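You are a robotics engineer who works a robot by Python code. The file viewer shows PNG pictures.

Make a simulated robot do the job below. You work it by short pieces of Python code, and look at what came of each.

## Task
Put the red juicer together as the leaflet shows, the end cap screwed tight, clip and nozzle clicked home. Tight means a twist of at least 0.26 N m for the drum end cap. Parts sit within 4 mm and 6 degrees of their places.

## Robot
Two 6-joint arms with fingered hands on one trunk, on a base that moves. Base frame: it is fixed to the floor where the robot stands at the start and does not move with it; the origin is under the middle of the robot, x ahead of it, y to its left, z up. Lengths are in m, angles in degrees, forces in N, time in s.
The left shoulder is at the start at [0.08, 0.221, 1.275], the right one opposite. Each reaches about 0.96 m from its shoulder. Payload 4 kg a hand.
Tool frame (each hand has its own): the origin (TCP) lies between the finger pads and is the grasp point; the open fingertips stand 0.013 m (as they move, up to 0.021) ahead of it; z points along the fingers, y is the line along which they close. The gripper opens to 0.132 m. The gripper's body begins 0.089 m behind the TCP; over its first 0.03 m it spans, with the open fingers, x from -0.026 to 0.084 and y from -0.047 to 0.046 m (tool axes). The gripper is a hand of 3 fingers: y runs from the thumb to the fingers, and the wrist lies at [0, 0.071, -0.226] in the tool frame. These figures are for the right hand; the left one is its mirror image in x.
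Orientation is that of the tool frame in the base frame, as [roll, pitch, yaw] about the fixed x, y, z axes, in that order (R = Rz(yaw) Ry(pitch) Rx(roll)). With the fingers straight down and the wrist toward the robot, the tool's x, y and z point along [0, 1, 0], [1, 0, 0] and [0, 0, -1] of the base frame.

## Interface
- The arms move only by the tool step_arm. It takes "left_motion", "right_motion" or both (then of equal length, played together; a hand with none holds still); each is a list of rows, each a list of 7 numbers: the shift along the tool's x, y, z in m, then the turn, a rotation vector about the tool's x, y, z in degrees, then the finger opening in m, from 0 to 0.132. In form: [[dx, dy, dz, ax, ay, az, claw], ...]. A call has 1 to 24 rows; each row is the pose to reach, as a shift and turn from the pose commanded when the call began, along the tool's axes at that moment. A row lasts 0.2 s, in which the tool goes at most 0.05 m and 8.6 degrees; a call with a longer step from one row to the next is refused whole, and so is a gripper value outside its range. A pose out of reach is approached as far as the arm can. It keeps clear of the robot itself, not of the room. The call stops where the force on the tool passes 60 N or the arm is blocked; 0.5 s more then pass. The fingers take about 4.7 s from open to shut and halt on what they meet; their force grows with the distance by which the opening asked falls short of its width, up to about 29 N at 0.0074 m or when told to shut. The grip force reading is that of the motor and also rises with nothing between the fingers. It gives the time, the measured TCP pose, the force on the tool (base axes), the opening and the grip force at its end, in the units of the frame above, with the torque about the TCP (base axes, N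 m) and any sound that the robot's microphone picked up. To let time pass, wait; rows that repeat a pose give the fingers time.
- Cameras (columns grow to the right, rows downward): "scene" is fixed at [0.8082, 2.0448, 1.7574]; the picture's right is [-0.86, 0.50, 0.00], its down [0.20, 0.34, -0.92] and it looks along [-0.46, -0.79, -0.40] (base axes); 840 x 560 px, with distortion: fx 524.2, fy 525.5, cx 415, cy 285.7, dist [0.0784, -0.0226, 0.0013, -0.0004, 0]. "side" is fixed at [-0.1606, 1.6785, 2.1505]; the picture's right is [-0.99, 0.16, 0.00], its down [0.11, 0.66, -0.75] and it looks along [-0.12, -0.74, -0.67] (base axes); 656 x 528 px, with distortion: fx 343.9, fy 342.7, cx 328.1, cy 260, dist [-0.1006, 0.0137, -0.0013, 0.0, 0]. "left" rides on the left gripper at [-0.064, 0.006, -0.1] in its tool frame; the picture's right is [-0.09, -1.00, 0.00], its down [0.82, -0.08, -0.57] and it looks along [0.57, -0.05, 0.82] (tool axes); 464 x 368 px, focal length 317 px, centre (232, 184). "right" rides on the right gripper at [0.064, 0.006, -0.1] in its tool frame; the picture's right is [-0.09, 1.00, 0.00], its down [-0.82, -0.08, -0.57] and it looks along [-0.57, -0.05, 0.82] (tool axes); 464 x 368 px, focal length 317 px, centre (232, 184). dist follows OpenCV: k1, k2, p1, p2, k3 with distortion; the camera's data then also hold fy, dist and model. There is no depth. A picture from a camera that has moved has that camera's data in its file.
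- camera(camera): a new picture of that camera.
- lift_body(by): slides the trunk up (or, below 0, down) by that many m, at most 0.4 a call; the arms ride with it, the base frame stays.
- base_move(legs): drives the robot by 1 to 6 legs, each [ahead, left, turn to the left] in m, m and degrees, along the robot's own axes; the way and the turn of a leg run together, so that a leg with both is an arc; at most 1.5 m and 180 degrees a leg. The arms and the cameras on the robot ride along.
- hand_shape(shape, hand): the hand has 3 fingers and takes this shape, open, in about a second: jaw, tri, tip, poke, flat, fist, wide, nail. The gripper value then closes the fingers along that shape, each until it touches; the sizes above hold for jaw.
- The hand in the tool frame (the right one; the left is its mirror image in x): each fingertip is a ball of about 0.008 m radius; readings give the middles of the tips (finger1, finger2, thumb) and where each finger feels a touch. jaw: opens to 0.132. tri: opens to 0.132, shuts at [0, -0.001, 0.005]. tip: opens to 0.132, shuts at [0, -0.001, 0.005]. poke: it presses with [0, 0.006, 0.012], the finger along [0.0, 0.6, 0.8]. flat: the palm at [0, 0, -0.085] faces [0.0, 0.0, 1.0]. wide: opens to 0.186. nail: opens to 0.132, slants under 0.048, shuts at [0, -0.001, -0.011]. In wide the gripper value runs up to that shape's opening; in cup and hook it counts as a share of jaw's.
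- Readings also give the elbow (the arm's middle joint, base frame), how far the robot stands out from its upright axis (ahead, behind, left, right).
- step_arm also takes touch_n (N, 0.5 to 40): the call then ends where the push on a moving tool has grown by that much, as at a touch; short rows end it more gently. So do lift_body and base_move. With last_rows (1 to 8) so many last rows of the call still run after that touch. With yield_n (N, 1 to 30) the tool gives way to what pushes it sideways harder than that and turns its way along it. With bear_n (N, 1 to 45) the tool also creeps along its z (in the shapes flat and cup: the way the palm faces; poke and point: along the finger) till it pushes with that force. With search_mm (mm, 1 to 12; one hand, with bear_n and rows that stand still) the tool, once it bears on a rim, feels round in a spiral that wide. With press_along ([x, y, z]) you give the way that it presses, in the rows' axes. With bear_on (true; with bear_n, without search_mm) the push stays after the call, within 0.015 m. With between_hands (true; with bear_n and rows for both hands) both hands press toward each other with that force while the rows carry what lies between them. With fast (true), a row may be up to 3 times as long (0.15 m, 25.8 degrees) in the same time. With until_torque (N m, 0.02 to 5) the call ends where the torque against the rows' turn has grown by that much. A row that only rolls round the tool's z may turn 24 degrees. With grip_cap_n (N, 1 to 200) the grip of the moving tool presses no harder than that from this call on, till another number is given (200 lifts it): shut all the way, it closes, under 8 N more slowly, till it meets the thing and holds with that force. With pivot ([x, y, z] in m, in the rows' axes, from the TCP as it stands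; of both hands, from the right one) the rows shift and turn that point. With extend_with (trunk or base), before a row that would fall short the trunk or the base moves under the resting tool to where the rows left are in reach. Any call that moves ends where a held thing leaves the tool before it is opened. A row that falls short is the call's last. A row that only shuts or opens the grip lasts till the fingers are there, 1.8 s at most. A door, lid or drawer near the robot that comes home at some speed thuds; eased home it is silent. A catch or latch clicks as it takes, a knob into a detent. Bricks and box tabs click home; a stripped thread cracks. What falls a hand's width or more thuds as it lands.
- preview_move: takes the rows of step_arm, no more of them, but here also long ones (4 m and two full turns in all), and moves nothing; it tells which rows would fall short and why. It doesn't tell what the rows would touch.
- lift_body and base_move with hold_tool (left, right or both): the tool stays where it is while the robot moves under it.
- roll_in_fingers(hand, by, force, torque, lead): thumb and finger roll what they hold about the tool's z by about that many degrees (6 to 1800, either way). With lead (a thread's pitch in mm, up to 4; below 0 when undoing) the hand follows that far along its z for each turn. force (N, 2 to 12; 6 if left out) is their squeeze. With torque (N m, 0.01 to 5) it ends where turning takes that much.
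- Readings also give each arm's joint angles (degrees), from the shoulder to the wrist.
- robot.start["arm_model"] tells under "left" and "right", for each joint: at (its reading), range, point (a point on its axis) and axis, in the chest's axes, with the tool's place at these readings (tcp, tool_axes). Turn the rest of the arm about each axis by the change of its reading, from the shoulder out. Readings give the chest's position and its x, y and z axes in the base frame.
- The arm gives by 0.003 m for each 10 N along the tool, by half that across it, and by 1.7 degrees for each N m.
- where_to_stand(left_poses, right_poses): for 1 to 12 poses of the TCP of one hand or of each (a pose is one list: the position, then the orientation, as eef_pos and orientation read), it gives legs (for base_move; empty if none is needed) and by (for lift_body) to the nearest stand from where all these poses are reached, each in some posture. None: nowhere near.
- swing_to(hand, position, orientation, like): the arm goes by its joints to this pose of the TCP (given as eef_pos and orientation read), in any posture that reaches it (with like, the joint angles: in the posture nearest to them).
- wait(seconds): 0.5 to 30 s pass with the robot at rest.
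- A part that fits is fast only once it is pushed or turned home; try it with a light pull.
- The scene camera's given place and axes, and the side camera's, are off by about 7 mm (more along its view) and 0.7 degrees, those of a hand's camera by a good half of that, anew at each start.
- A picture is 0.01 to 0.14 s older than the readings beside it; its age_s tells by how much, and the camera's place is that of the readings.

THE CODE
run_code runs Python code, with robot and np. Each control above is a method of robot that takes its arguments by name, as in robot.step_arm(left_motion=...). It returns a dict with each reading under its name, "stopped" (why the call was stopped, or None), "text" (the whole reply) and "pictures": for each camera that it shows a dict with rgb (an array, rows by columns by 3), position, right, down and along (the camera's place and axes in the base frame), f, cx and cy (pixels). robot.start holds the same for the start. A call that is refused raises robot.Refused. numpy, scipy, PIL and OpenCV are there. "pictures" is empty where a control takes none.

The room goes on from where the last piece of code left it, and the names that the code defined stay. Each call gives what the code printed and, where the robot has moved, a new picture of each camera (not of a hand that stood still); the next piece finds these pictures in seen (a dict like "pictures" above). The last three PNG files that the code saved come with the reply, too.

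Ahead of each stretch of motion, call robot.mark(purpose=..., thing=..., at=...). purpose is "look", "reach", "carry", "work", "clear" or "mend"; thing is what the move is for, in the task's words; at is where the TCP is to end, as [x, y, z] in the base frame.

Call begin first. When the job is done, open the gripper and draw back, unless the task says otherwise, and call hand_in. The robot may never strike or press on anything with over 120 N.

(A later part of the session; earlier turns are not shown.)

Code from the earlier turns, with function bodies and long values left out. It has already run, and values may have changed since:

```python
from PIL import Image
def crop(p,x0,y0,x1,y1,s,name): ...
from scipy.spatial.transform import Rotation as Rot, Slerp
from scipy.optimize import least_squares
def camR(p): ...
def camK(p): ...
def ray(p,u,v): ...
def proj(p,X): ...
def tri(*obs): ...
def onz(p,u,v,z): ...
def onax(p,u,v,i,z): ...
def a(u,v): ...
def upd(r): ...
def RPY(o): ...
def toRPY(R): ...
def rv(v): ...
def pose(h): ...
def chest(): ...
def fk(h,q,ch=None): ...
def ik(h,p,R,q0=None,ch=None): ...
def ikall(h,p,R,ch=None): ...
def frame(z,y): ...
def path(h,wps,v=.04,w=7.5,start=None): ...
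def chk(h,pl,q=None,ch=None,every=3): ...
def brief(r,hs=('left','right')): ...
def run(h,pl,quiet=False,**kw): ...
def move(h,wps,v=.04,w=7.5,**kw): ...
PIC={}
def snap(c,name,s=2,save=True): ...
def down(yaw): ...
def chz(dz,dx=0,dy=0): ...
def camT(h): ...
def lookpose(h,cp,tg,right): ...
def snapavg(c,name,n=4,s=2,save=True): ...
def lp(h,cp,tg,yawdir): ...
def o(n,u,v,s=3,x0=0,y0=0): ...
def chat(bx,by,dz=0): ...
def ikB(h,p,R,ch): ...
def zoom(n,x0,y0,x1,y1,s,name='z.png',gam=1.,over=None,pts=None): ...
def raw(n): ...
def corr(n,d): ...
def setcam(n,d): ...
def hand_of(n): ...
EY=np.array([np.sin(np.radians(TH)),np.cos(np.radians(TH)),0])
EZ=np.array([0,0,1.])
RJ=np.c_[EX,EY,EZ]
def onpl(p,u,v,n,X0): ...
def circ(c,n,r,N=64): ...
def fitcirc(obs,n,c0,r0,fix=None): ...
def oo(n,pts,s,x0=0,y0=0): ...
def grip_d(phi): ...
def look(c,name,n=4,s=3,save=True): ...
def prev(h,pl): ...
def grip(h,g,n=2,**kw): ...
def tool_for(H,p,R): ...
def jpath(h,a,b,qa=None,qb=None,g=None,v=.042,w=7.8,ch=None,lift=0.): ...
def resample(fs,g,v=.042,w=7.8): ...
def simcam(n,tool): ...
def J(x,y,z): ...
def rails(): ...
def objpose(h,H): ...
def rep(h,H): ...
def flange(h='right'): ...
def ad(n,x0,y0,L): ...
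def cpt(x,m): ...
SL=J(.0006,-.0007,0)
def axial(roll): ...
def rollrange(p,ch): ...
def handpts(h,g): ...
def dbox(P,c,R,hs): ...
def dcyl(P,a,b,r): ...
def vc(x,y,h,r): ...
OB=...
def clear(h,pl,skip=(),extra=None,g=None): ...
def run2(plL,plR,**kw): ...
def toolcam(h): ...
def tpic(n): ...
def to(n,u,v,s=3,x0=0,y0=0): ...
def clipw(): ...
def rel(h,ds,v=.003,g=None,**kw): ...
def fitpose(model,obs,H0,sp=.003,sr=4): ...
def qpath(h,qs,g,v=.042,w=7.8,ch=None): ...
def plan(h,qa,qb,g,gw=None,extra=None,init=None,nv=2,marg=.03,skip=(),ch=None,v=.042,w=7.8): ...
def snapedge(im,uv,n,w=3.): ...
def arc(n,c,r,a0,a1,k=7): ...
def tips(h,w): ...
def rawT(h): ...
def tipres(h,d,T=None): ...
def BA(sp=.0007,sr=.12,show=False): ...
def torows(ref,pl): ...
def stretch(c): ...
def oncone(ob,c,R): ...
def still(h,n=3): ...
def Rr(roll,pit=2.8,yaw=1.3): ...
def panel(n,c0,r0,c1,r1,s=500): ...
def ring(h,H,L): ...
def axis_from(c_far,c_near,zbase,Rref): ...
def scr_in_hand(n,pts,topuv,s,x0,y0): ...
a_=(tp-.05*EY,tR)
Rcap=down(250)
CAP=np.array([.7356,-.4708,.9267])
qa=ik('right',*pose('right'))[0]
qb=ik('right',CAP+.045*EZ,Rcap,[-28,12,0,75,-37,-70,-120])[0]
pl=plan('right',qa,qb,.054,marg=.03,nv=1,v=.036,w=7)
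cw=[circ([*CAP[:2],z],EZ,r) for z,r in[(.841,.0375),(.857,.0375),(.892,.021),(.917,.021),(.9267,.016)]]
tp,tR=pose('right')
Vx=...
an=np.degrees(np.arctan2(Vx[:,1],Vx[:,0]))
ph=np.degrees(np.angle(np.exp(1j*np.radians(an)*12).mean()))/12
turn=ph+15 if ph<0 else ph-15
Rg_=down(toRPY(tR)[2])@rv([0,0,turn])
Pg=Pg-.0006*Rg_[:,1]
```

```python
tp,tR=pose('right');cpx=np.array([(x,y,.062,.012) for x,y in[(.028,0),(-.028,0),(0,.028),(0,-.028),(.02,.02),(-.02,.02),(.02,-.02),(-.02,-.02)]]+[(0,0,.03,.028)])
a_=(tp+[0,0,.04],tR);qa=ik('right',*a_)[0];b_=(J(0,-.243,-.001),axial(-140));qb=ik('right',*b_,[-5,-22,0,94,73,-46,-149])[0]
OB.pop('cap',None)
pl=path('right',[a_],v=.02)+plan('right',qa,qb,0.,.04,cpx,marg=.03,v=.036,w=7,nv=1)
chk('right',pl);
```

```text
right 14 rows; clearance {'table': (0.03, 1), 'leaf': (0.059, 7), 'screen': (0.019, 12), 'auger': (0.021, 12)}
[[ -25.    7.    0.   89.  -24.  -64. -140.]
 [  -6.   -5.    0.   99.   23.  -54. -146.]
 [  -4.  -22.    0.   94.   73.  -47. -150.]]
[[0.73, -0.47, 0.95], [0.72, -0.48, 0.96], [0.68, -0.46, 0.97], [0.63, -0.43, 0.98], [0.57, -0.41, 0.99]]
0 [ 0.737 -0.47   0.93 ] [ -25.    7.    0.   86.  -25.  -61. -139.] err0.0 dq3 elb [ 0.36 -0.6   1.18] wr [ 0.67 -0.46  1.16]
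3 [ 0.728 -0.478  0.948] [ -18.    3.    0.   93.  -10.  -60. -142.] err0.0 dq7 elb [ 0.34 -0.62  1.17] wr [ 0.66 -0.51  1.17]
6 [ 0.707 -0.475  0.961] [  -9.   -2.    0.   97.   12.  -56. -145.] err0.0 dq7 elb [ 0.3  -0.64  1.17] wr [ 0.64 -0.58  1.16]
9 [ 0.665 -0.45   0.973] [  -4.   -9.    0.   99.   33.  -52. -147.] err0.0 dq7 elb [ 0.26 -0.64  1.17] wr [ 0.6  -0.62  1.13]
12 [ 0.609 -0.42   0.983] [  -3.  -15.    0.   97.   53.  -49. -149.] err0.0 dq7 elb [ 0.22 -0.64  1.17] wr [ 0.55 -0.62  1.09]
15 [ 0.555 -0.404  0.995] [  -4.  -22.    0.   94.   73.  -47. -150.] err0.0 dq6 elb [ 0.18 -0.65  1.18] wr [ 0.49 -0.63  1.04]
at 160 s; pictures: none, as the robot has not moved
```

```python
robot.mark(purpose='carry',thing='drum end cap',at=J(0,-.16,0).tolist())
run('right',pl);look('right','rh',save=False)
zoom('rh',130,0,330,270,4,'z1.png',.55)
zoom('rh',0,0,464,368,3,'z2.png',.7,over=rails()+[circ(J(0,-.099,0),EY,.033)]);
```

```text
t 163.6 stopped: None
right eef_pos=[0.5522, -0.4054, 0.9952] orientation=[90.2, 50.1, 176.6] wrist_force=[0.7, 0.4, -0.7] moment=[-0.04, -0.05, -0.02] width=0.0352 grip_force=29.2 joint angles=[-3.6, -22.6, 0.0, 94.4, 73.1, -47.0, -150.0]
   right_touch : [[0.0087, 0.0196, 0.0052], [-0.0092, 0.0196, 0.0048], [-0.0004, -0.0177, 0.0036]]
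   right joints allow a turn about the tool's z of : [110.0, -10.0]
at 164 s; pictures: scene, right, side, z1.png, z2.png
```

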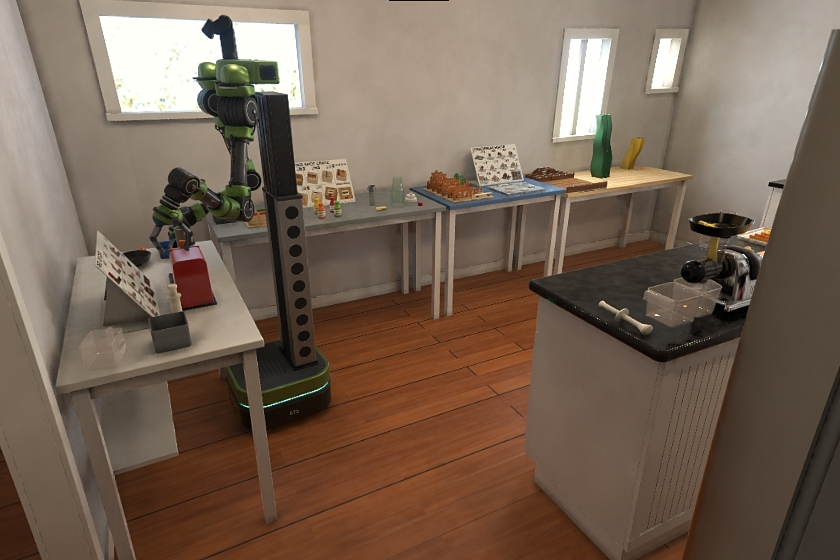

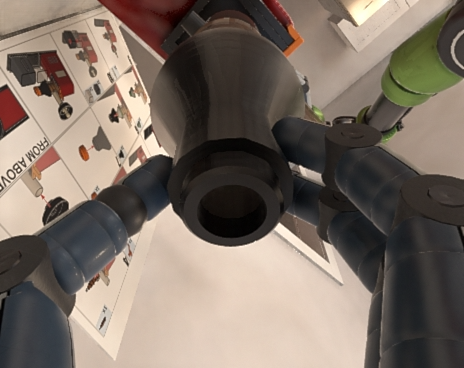

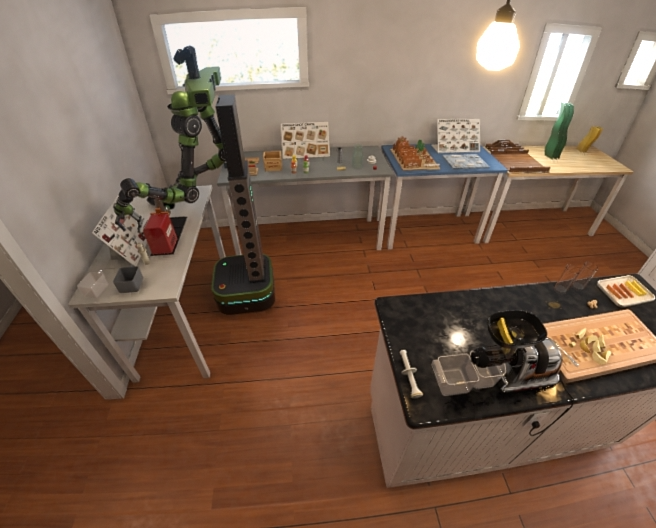

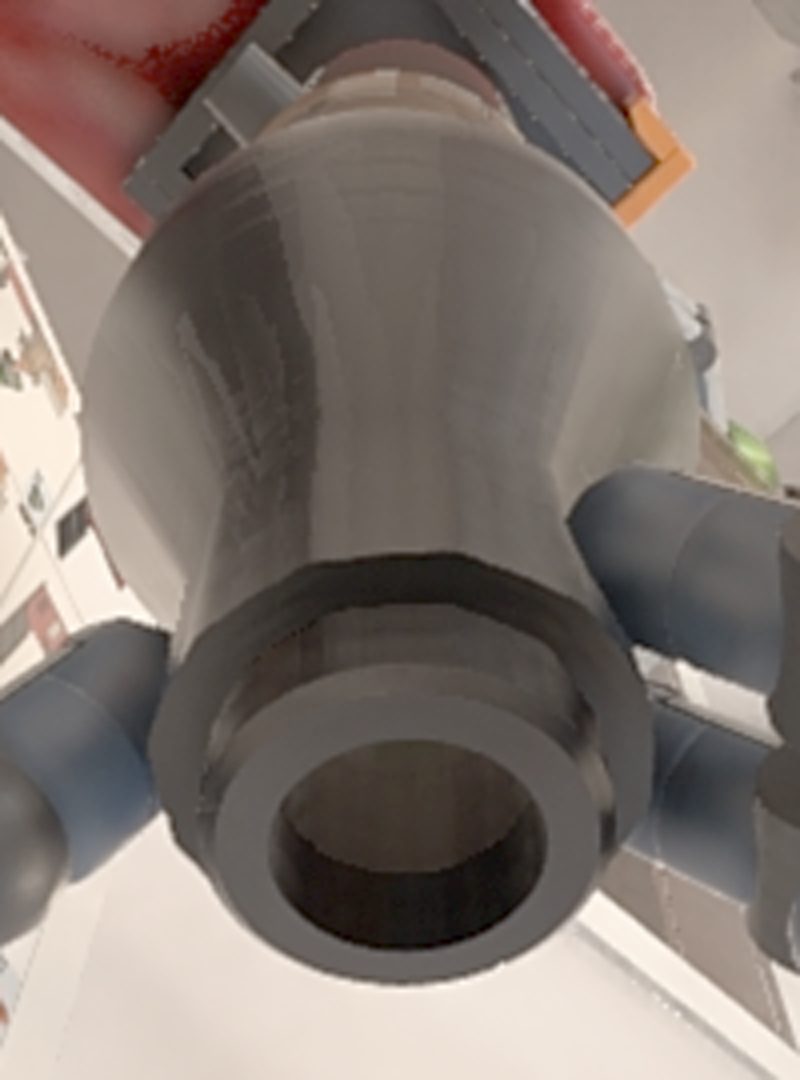

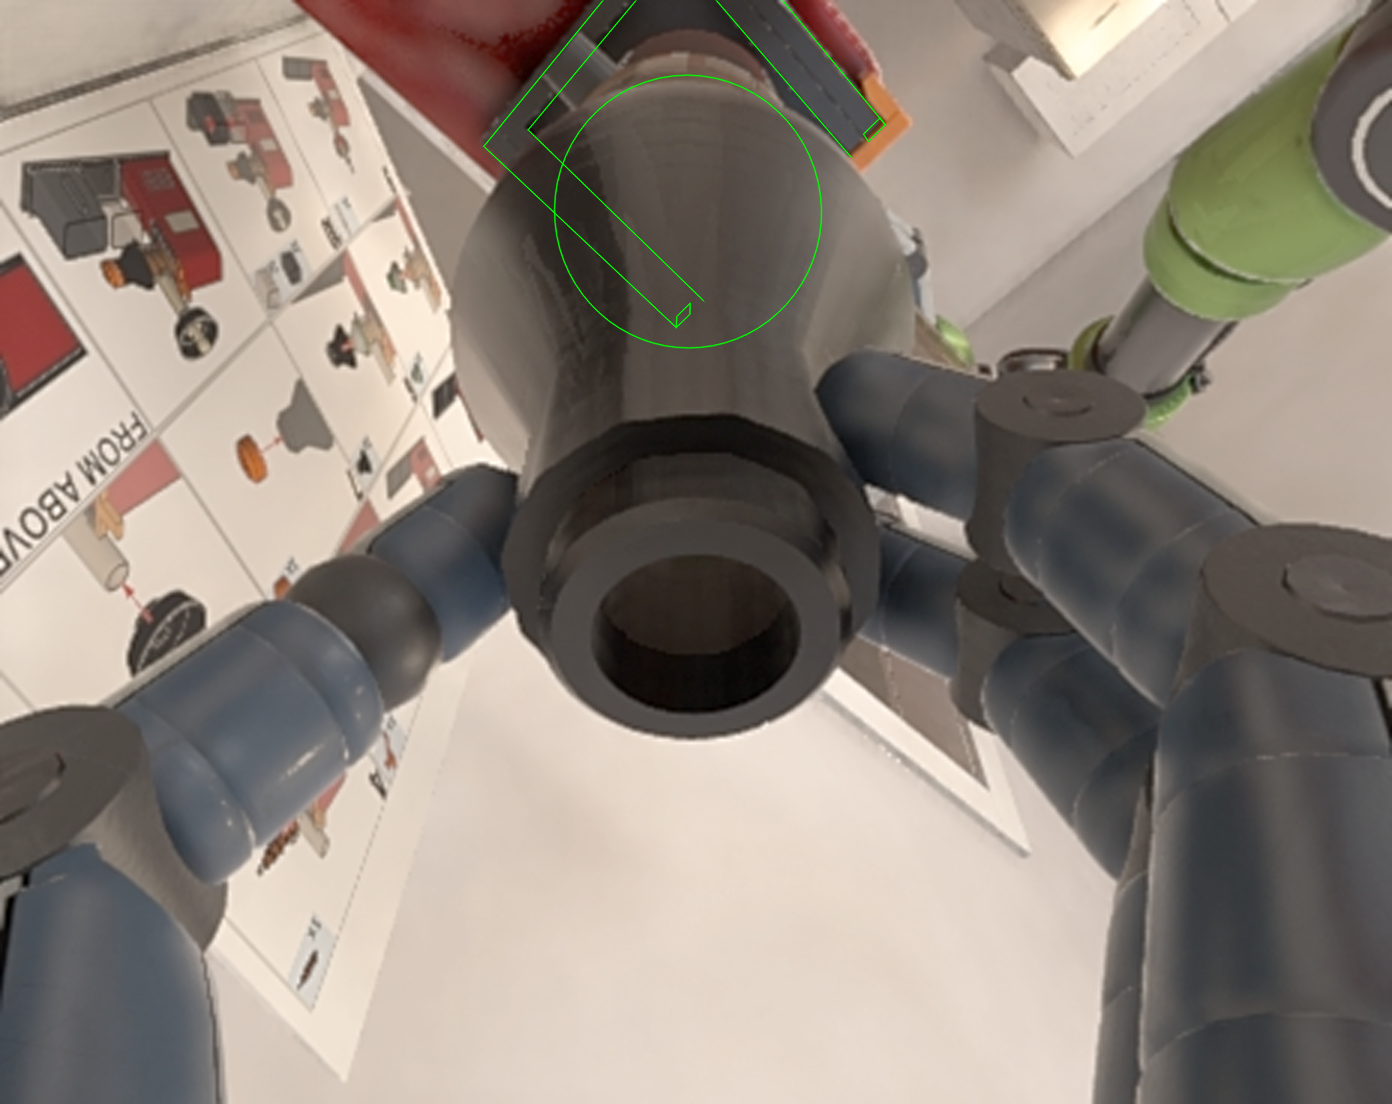

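```python
def autocirc(pic,c,n,r,a0,a1,k=25,w=4,fixr=True,u=None,it=2,th=1.5):
    c=np.array(c,float);n=np.array(n,float)/np.linalg.norm(n);u=np.array([1.,0,0] if u is None else u);u=u-n*(u@n);u/=np.linalg.norm(u);v=np.cross(n,u)
    for j in range(it):
        ob=[]
        for a_ in np.radians(np.linspace(a0,a1,k)):
            d=u*np.cos(a_)+v*np.sin(a_);t=np.cross(n,d);p0,p1,p2=proj(pic,[c+r*d,c+r*d+.001*t,c+(r+.001)*d]);tg=p1-p0;nn=np.array([tg[1],-tg[0]])
            if not(1<p0[0]<462 and 1<p0[1]<366): continue
            uv,g=snapedge(pic['rgb'],p0,nn,w if j==0 else 2)
            if g>th: ob.append(onpl(pic,*uv,n,c)-c)
        Q=np.array(ob)@np.c_[u,v]
        s=least_squares(lambda x:(np.linalg.norm(Q-x[:2],axis=1)-(r if fixr else x[2]))*1000,[0,0,r],x_scale=.001,loss='soft_l1',f_scale=.2)
        c=c+u*s.x[0]+v*s.x[1];r=r if fixr else s.x[2]
    return c,r,round(float(np.median(np.abs(s.fun))),2),len(Q)
t0_=onz(*to('rg0',389,781,4,130,10),-.0175);vz=PIC['rg0']['tool'][1].T@-EZ
b0=autocirc(tpic('rg0'),[0,0,.06],EZ,.038,-80,80,fixr=False);h0=autocirc(tpic('rg0'),t0_,EZ,.0105,0,350,w=2,fixr=False);print(b0,h0,vz)
bias=h0[0]+vz*(.0775)-b0[0];print(bias)
def cap_in_hand(n,Rref):
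    b=autocirc(tpic(n),b0[0],EZ,b0[1],-80,80);h=autocirc(tpic(n),h0[0]+[-.001,.001,0],EZ,h0[1],0,350,w=4);print(b,h)
    return axis_from(b[0]+bias,h[0],.069,Rref)
HP=cap_in_hand('rh',axial(-140).T@RJ);print(HP[0],HP[1][:,1]);rep('right',HP)
print([RJ.T@(onpl(*o('rh',u,v,4,130,0),EY,J(0,-.011,0))-SL) for u,v in[(122,184),(180,171)]])
```

```text
(array([0.0018, 0.0007, 0.06  ]), np.float64(0.03840429483348719), 0.18, 25) (array([ 0.0003,  0.0003, -0.0175]), np.float64(0.011010871251538741), 0.03, 25) [0.0035 0.0017 1.    ]
[-0.0013 -0.0002 -0.    ]
(array([ 0.0019, -0.0004,  0.06  ]), np.float64(0.03840429483348719), 0.33, 25) (array([-0.0022,  0.0016, -0.0175]), np.float64(0.011010871251538741), 0.19, 25)
[ 0.0009 -0.0008  0.069 ] [ 0.0363 -0.0283  0.9989]
obj in J [-0.0025 -0.1753 -0.002 ] rot [-2.766  -0.0949 -0.1241] F [ 0.6755  0.4401 -0.7   ] M [-0.037  -0.0522 -0.02  ]
[array([ 0.0465, -0.011 , -0.049 ]), array([ 0.0343, -0.011 , -0.0409])]
at 164 s; pictures: none, as the robot has not moved
```

```python
AX=np.array([0,0,-.0016])
r=move('right',[tool_for(HP,J(*(AX+[0,-.155,0])),RJ),tool_for(HP,J(*(AX+[0,-.108,0])),RJ)],v=.008,w=1.5);rep('right',HP)
look('right','ri',save=False)
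def inframe(n,H,L): return [H[0]+(X-SL)@RJ@H[1].T for X in L]
p_,R_=objpose('right',HP);yb=(p_-SL)@EY
ov=inframe('ri',(HP[0]-yb*HP[1][:,1],HP[1]),rails()+[circ(J(0,-.006,0),EY,.029),circ(J(0,-.082,0),EY,.033)])
Image.fromarray(np.vstack([zoom(tpic('ri'),110,0,350,110,5,None,.55),zoom(tpic('ri'),110,0,350,110,5,None,.55,over=ov)])).save('z1.png')
```

```text
t 166.0 stopped: None
right eef_pos=[0.5608, -0.34, 0.9901] orientation=[86.6, 50.1, 174.1] wrist_force=[-0.4, -0.2, -0.8] moment=[-0.03, -0.01, 0.03] width=0.0353 grip_force=28.8 joint angles=[-20.2, -18.9, 0.0, 89.2, 79.0, -32.0, -147.6]
   right_touch : [[0.0085, 0.0197, 0.0056], [-0.0092, 0.0204, 0.0039], [-0.0009, -0.0182, 0.0028]]
   right joints allow a turn about the tool's z of : [150.0, -10.0]
obj in J [ 0.0019 -0.1095 -0.0043] rot [-0.4574 -0.1515  0.1348] F [-0.3877 -0.223  -0.8   ] M [-0.0294 -0.0117  0.03  ]
at 166 s; pictures: scene, right, side, z1.png
```

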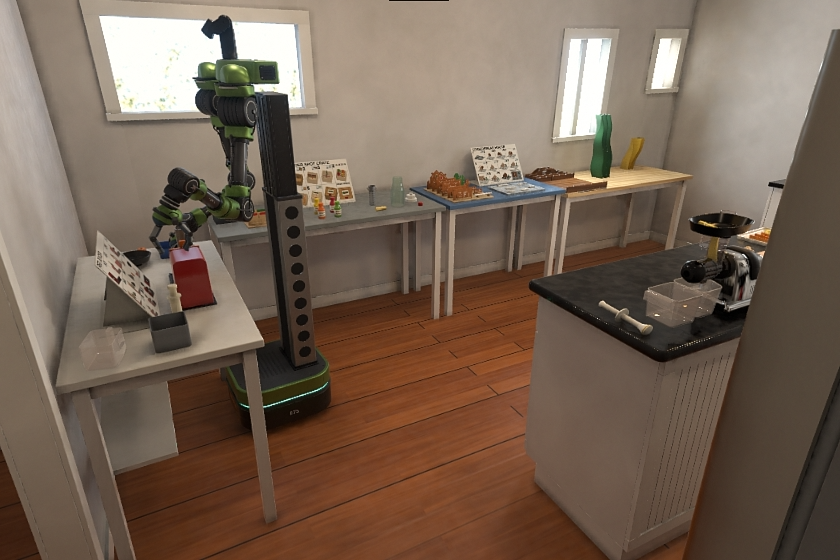

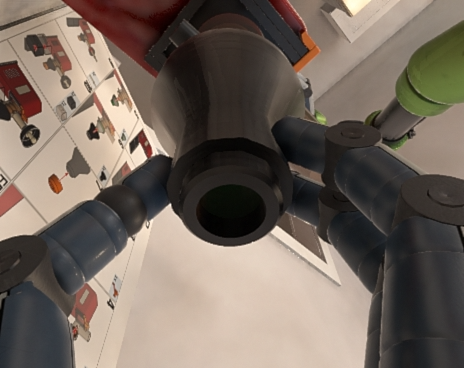

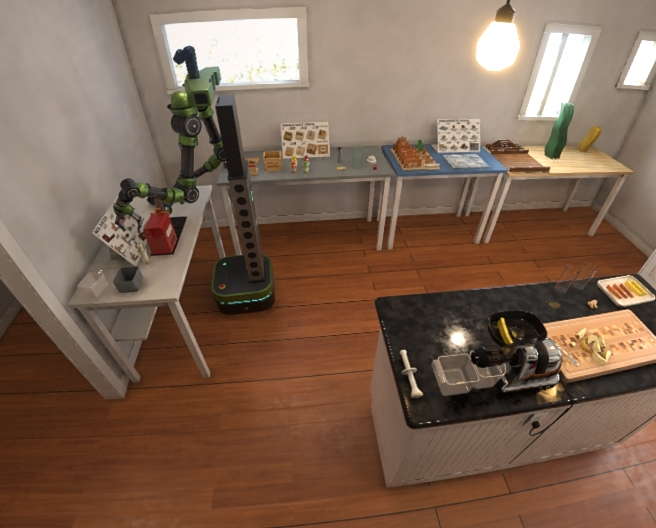

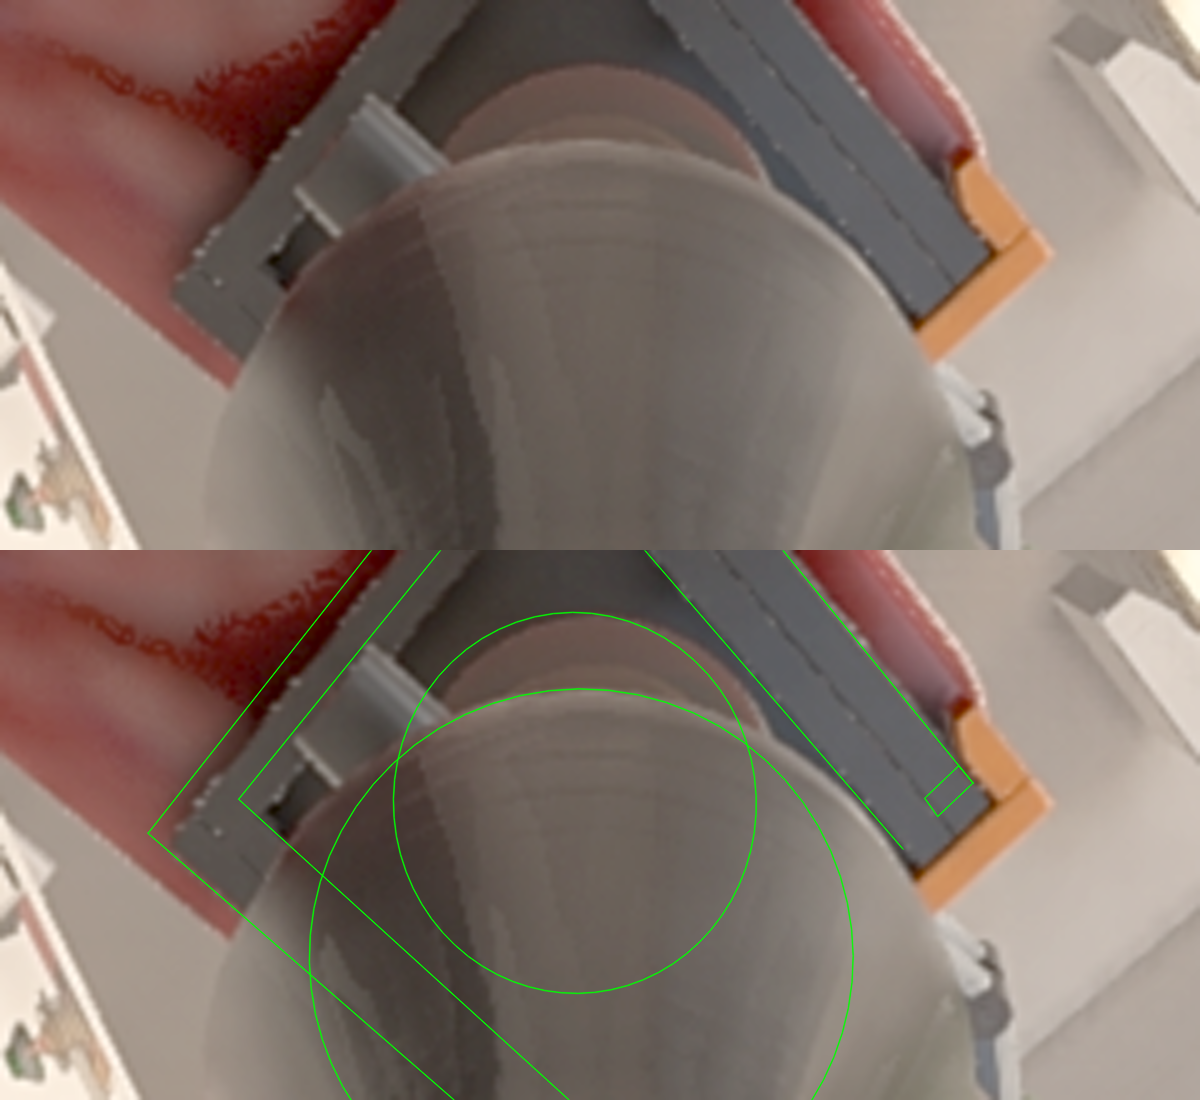

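```python
AX=np.array([.0006,0,-.0015])
r=move('right',[tool_for(HP,J(*(AX+[0,-.104,0])),RJ)],v=.002,w=1);rep('right',HP)
r=move('right',[tool_for(HP,J(*(AX+[0,-.085,0])),RJ)],v=.0012,touch_n=3);rep('right',HP)
look('right','rj',save=False)
def capview(n,name='z1.png'):
    p_,R_=objpose('right',HP);yb=(p_-SL)@EY;tR=pose('right')[1]
    Rin=Rot.align_vectors([HP[1][:,1]],[tR.T@EY])[0].as_matrix()@tR.T@RJ
    ov=inframe(n,(HP[0]-yb*HP[1][:,1],Rin),rails()+[circ(J(0,-.006,0),EY,.029)])
    zoom(tpic(n),90,0,370,260,4,name,.55,over=ov)
capview('rj');H_=cap_in_hand('rj',axial(-140).T@RJ);rep('right',H_)
```

```text
t 167.2 stopped: None
right eef_pos=[0.5607, -0.332, 0.9915] orientation=[85.6, 49.8, 173.3] wrist_force=[-0.1, -0.1, -0.5] moment=[-0.03, -0.02, 0.03] width=0.0353 grip_force=29.3 joint angles=[-21.5, -18.6, 0.0, 89.0, 79.6, -31.0, -147.1]
   right_touch : [[0.0083, 0.0205, 0.0035], [-0.0094, 0.0194, 0.0034], [0.0001, -0.0179, 0.0031]]
   right joints allow a turn about the tool's z of : [150.0, -10.0]
obj in J [ 0.0014 -0.1016 -0.0021] rot [0.201  0.1142 0.1005] F [-0.094  -0.1057 -0.5   ] M [-0.0288 -0.0217  0.03  ]
t 169.2 stopped: stopped in row 7 (right hand): the force on the tool changed by as much as was asked; the commanded pose now lies on the row's line, as far along as the tool got
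right eef_pos=[0.5592, -0.3276, 0.9931] orientation=[85.8, 49.8, 173.4] wrist_force=[-0.2, -0.4, -1.7] moment=[-0.07, -0.02, 0.0] width=0.0353 grip_force=29.5 joint angles=[-23.0, -18.5, 0.0, 89.2, 79.1, -29.6, -146.0]
   right_touch : [[0.0086, 0.0195, 0.0054], [-0.0088, 0.0188, 0.0041], [-0.0005, -0.0188, 0.0029]]
   right joints allow a turn about the tool's z of : [160.0, 0.0]
   stopped in row 7 (right hand) : the force on the tool changed by as much as was asked; the commanded pose now lies on the row's line, as far along as the tool got
obj in J [-0.0003 -0.0973 -0.0007] rot [0.0722 0.1217 0.0476] F [-0.1764 -0.411  -1.7   ] M [-0.0687 -0.024   0.    ]
(array([ 0.0024, -0.0008,  0.06  ]), np.float64(0.03840429483348719), 0.19, 25) (array([-0.0024,  0.0007, -0.0175]), np.float64(0.011010871251538741), 0.18, 25)
obj in J [-0.0004 -0.0972 -0.0014] rot [-0.1025  0.1065  0.6938] F [-0.1764 -0.411  -1.7   ] M [-0.0687 -0.024   0.    ]
at 169 s; pictures: scene, right, side, z1.png
```

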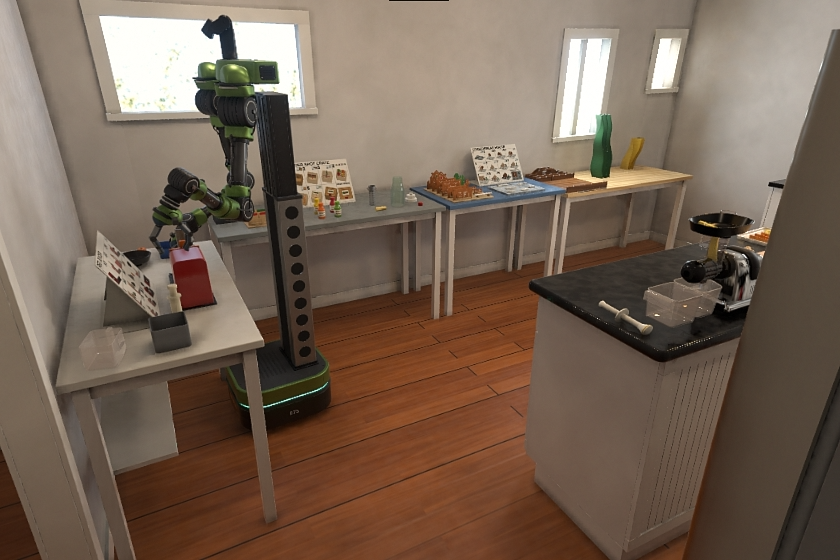

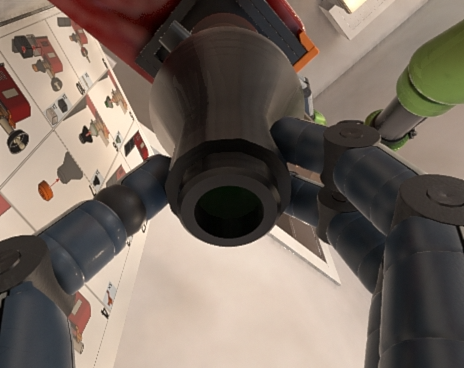

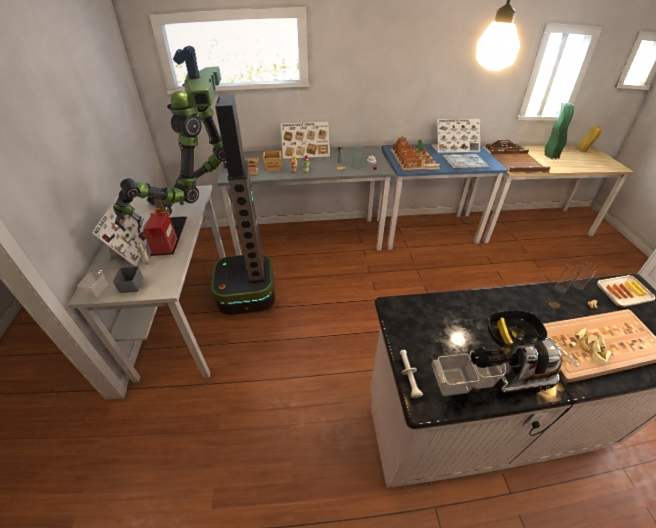

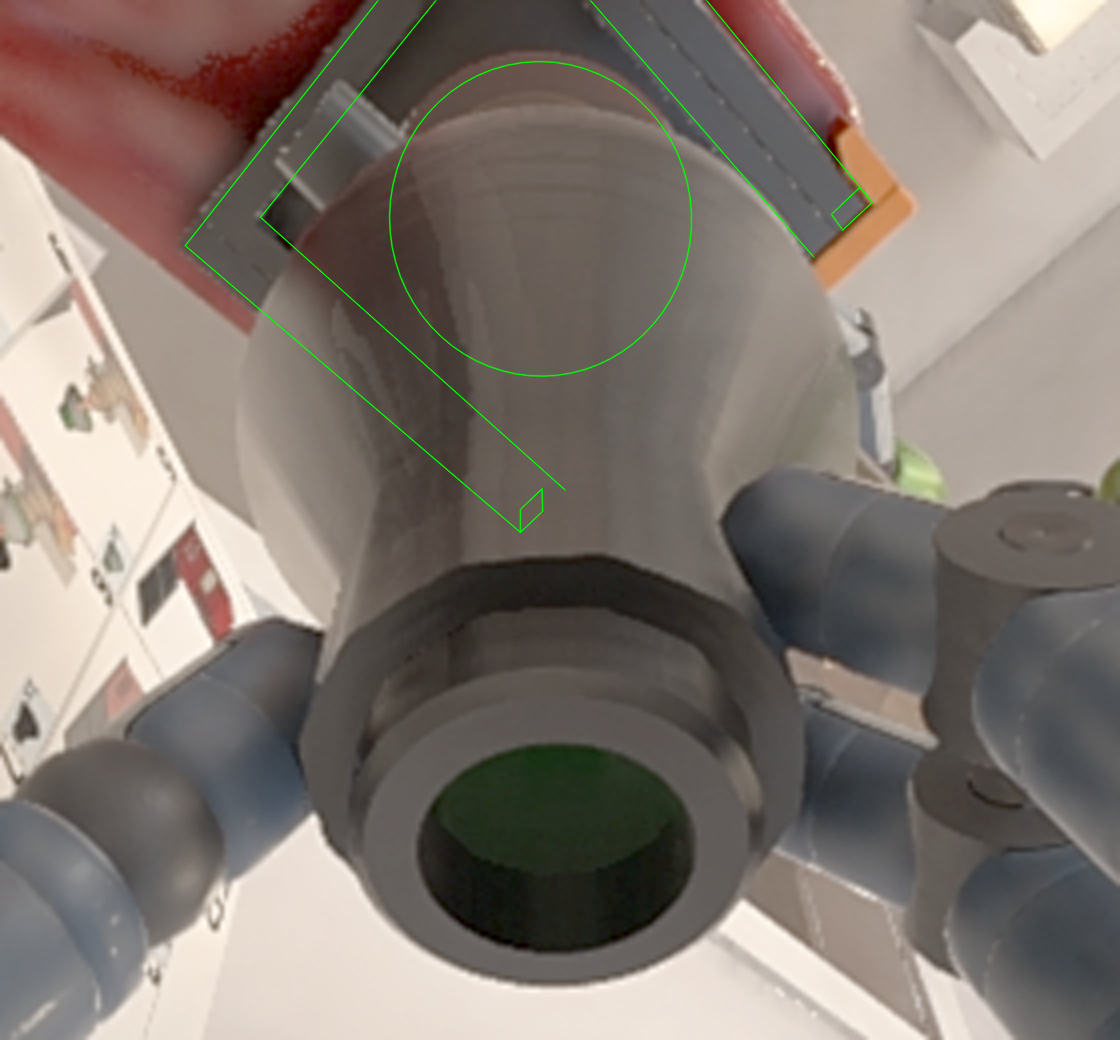

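```python
HP=(np.array([.0012,-.001,.069]),Rot.from_matrix([HP[1],H_[1]]).mean().as_matrix())
AX=np.array([0,0,-.0018])
def capang():
    R=objpose('right',HP)[1];return np.degrees(np.arctan2((RJ.T@R)[0,2],(RJ.T@R)[2,2]))
def screw(a0,a1,step,y=None,lead=0,hold=0,**kw):
    if y is None: y=(objpose('right',HP)[0]-SL)@EY
    n=int(np.ceil(abs(a1-a0)/step));aa=[a0]*hold+list(np.linspace(a0,a1,n+1)[1:])
    pl=[(*tool_for(HP,J(AX[0],y+lead*(a_-a0)/360,AX[2]),RJ@rv([0,a_,0])),0.) for a_ in aa]
    if kw.get('preview'): return prev('right',pl)
    r=run('right',pl,press_along=(pose('right')[1].T@EY).tolist(),**kw);rep('right',HP);print('angle',capang());return r
screw(0,320,14,preview=True)
robot.mark(purpose='work',thing='drum end cap',at=J(0,-.158,0).tolist())
r=screw(0,60,6,hold=3,bear_n=5,until_torque=.15)
look('right','rk',save=False);capview('rk')
```

```text
every row is in reach
right fingertips at the last pose, as now bent (base frame): [[0.537, -0.321, 0.981], [0.537, -0.323, 1.005], [0.586, -0.325, 0.993]]
t 172.3 stopped: None
right eef_pos=[0.56, -0.3202, 0.992] orientation=[89.0, -9.9, 174.1] wrist_force=[0.9, -3.5, -1.7] moment=[-0.08, -0.06, 0.08] width=0.0353 grip_force=28.8 joint angles=[-19.4, -12.6, 0.0, 90.1, 53.5, -68.8, -76.9]
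   right_touch : [[0.0089, 0.02, 0.0058], [-0.0096, 0.0186, 0.0045], [-0.0001, -0.0196, 0.0027]]
   right joints allow a turn about the tool's z of : [270.0, -60.0]
obj in J [ 0.0019 -0.0898 -0.0034] rot [ 0.0663 59.8799 -0.1633] F [ 1.1023 -3.4416 -1.7   ] M [-0.0764 -0.0646  0.08  ]
angle 59.87984358220232
at 172 s; pictures: scene, right, side, z1.png
```

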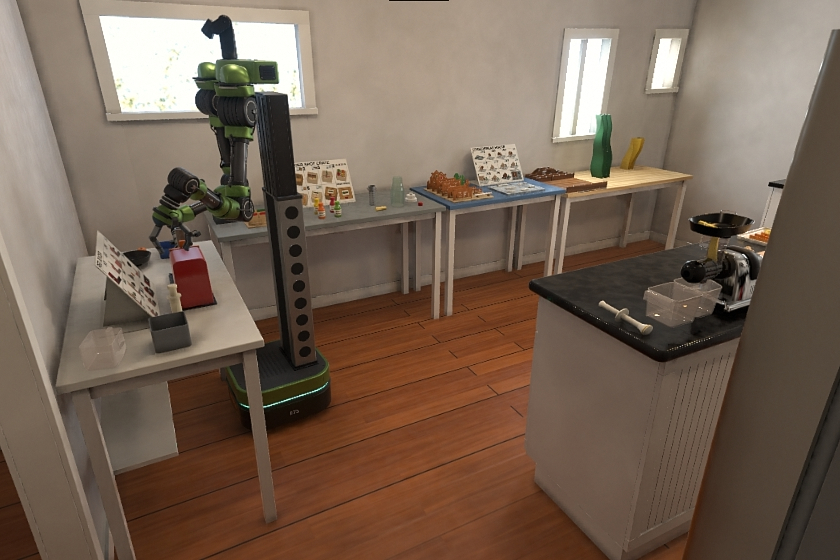

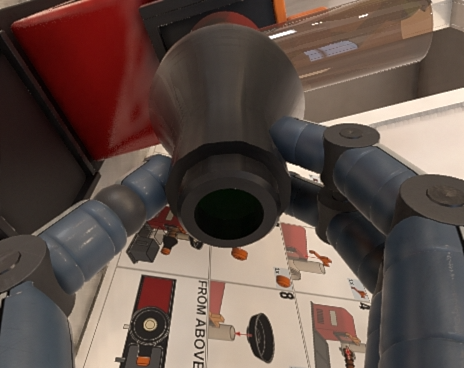

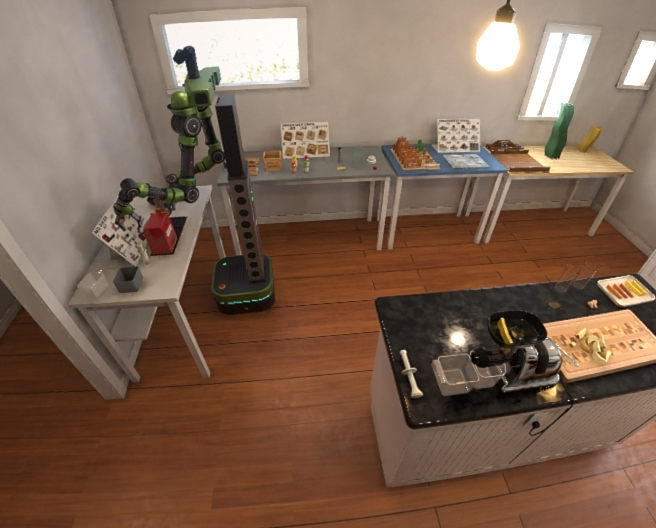

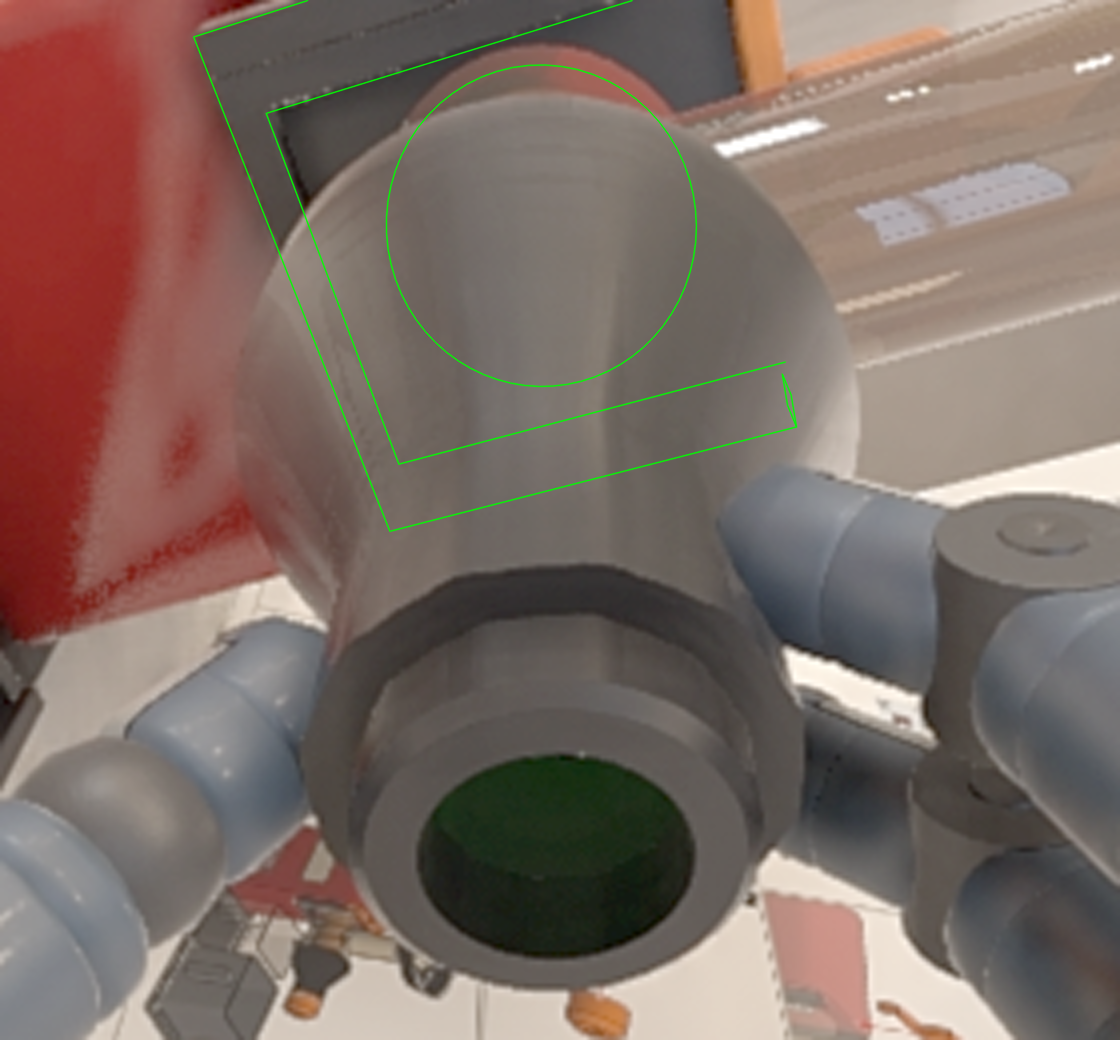

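```python
def updHP(n):
    global HP
    b=autocirc(tpic(n),HP[0]-.009*HP[1][:,1]-bias,EZ,b0[1],-75,75,w=5);c=HP[0]-.0865*HP[1][:,1];c[2]=-.0175;h=autocirc(tpic(n),c,EZ,h0[1],0,350,w=5);print(b,h)
    cb=b[0]+bias;ax=(cb-h[0])/np.linalg.norm(cb-h[0])
    HP=(h[0]+ax*(.069-h[0][2])/ax[2],Rot.align_vectors([ax],[HP[1][:,1]])[0].as_matrix()@HP[1]);print(HP[0],ax);rep('right',HP)
updHP('rk')
r=screw(60,200,6,lead=.002,bear_n=4,until_torque=.15)
look('right','rl',save=False);capview('rl')
```

```text
(array([ 0.0034, -0.001 ,  0.06  ]), np.float64(0.03840429483348719), 0.36, 25) (array([-0.0033,  0.0006, -0.0175]), np.float64(0.011010871251538741), 0.14, 25)
[ 0.0028 -0.0014  0.069 ] [ 0.0695 -0.0225  0.9973]
obj in J [ 0.0003 -0.0898 -0.0035] rot [-0.3791 59.8762  1.495 ] F [ 1.1023 -3.4416 -1.7   ] M [-0.0764 -0.0646  0.08  ]
t 177.6 stopped: None
right eef_pos=[0.5598, -0.3203, 0.9961] orientation=[-93.1, -30.2, 1.2] wrist_force=[-0.9, -3.8, -2.1] moment=[0.02, -0.06, -0.08] width=0.0353 grip_force=28.7 joint angles=[-16.6, 4.5, 0.0, 50.3, 114.0, -111.4, 24.8]
   right_touch : [[0.0083, 0.02, 0.0041], [-0.0088, 0.019, 0.0039], [-0.0005, -0.0194, 0.0024]]
   right joints allow a turn about the tool's z of : [130.0, -210.0]
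obj in J [-0.0021 -0.0899 -0.0003] rot [   0.3652 -160.2656   -0.578 ] F [-0.6771 -3.846  -2.1   ] M [ 0.0235 -0.0587 -0.08  ]
angle -160.26588102107442
at 178 s; pictures: scene, right, side, z1.png
```

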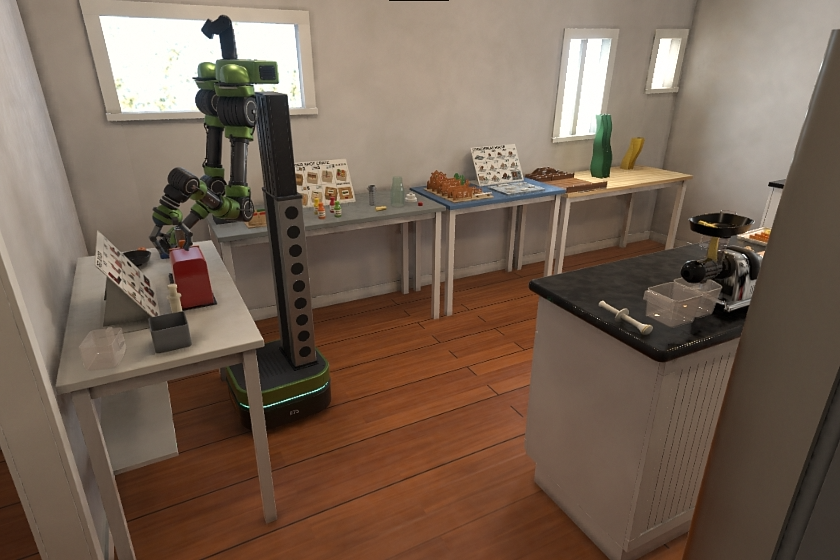

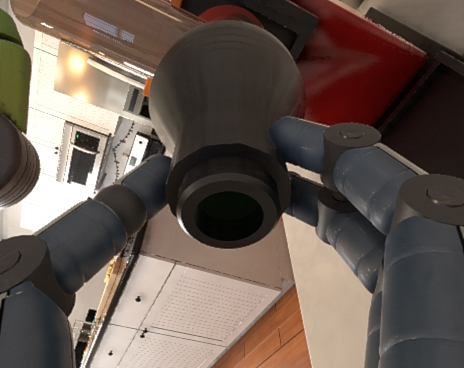

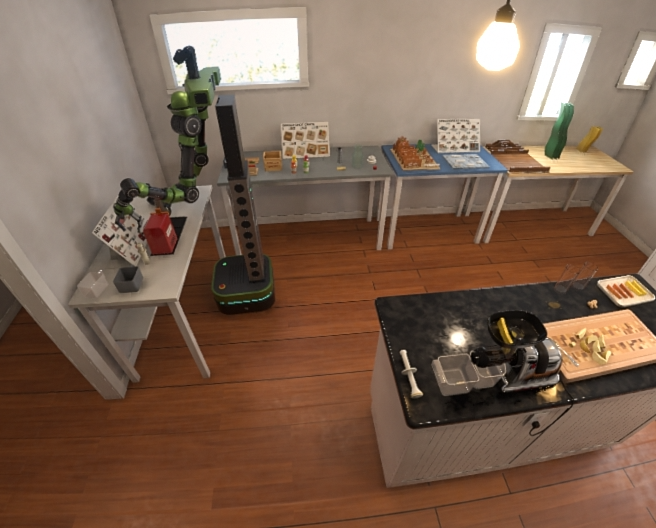

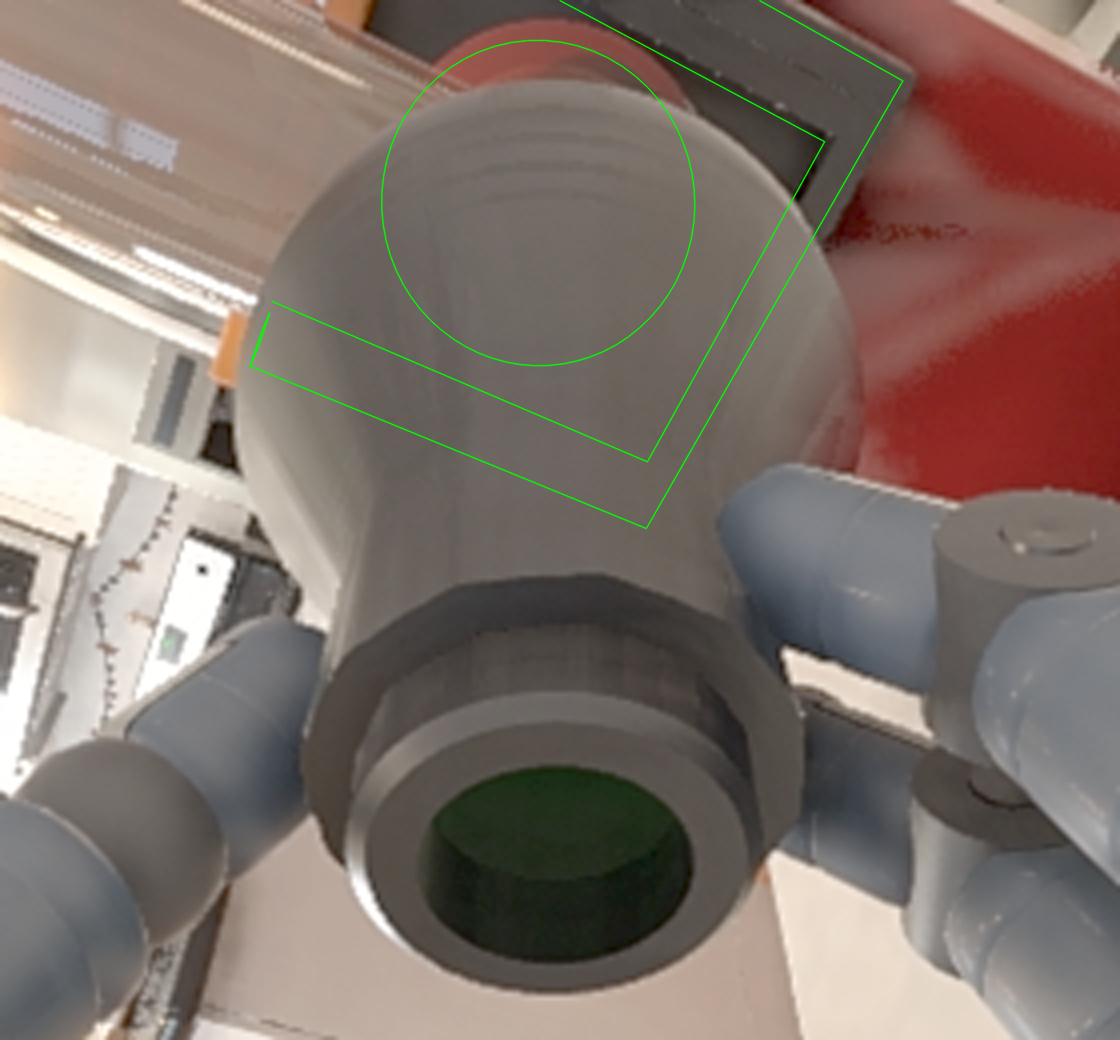

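```python
r=screw(200,325,5.3,lead=.002,bear_n=4,until_torque=.13)
look('right','rm',save=False);capview('rm')
```

```text
t 183.2 stopped: None
right eef_pos=[0.5617, -0.3189, 0.9936] orientation=[54.0, 83.4, 141.6] wrist_force=[1.0, -3.3, -0.6] moment=[-0.09, -0.04, -0.07] width=0.0353 grip_force=29.2 joint angles=[-26.7, -15.8, 0.0, 78.9, 139.4, -33.3, 132.0]
   right_touch : [[0.0091, 0.0208, 0.0053], [-0.008, 0.0186, 0.0043], [-0.0004, -0.0194, 0.0026]]
   right joints allow a turn about the tool's z of : [10.0, -110.0]
obj in J [ 0.0018 -0.0884 -0.0004] rot [ -0.2571 -34.5995  -0.0823] F [ 1.1905 -3.2361 -0.6   ] M [-0.0875 -0.0452 -0.07  ]
angle -34.59954691307505
at 183 s; pictures: scene, right, side, z1.png
```

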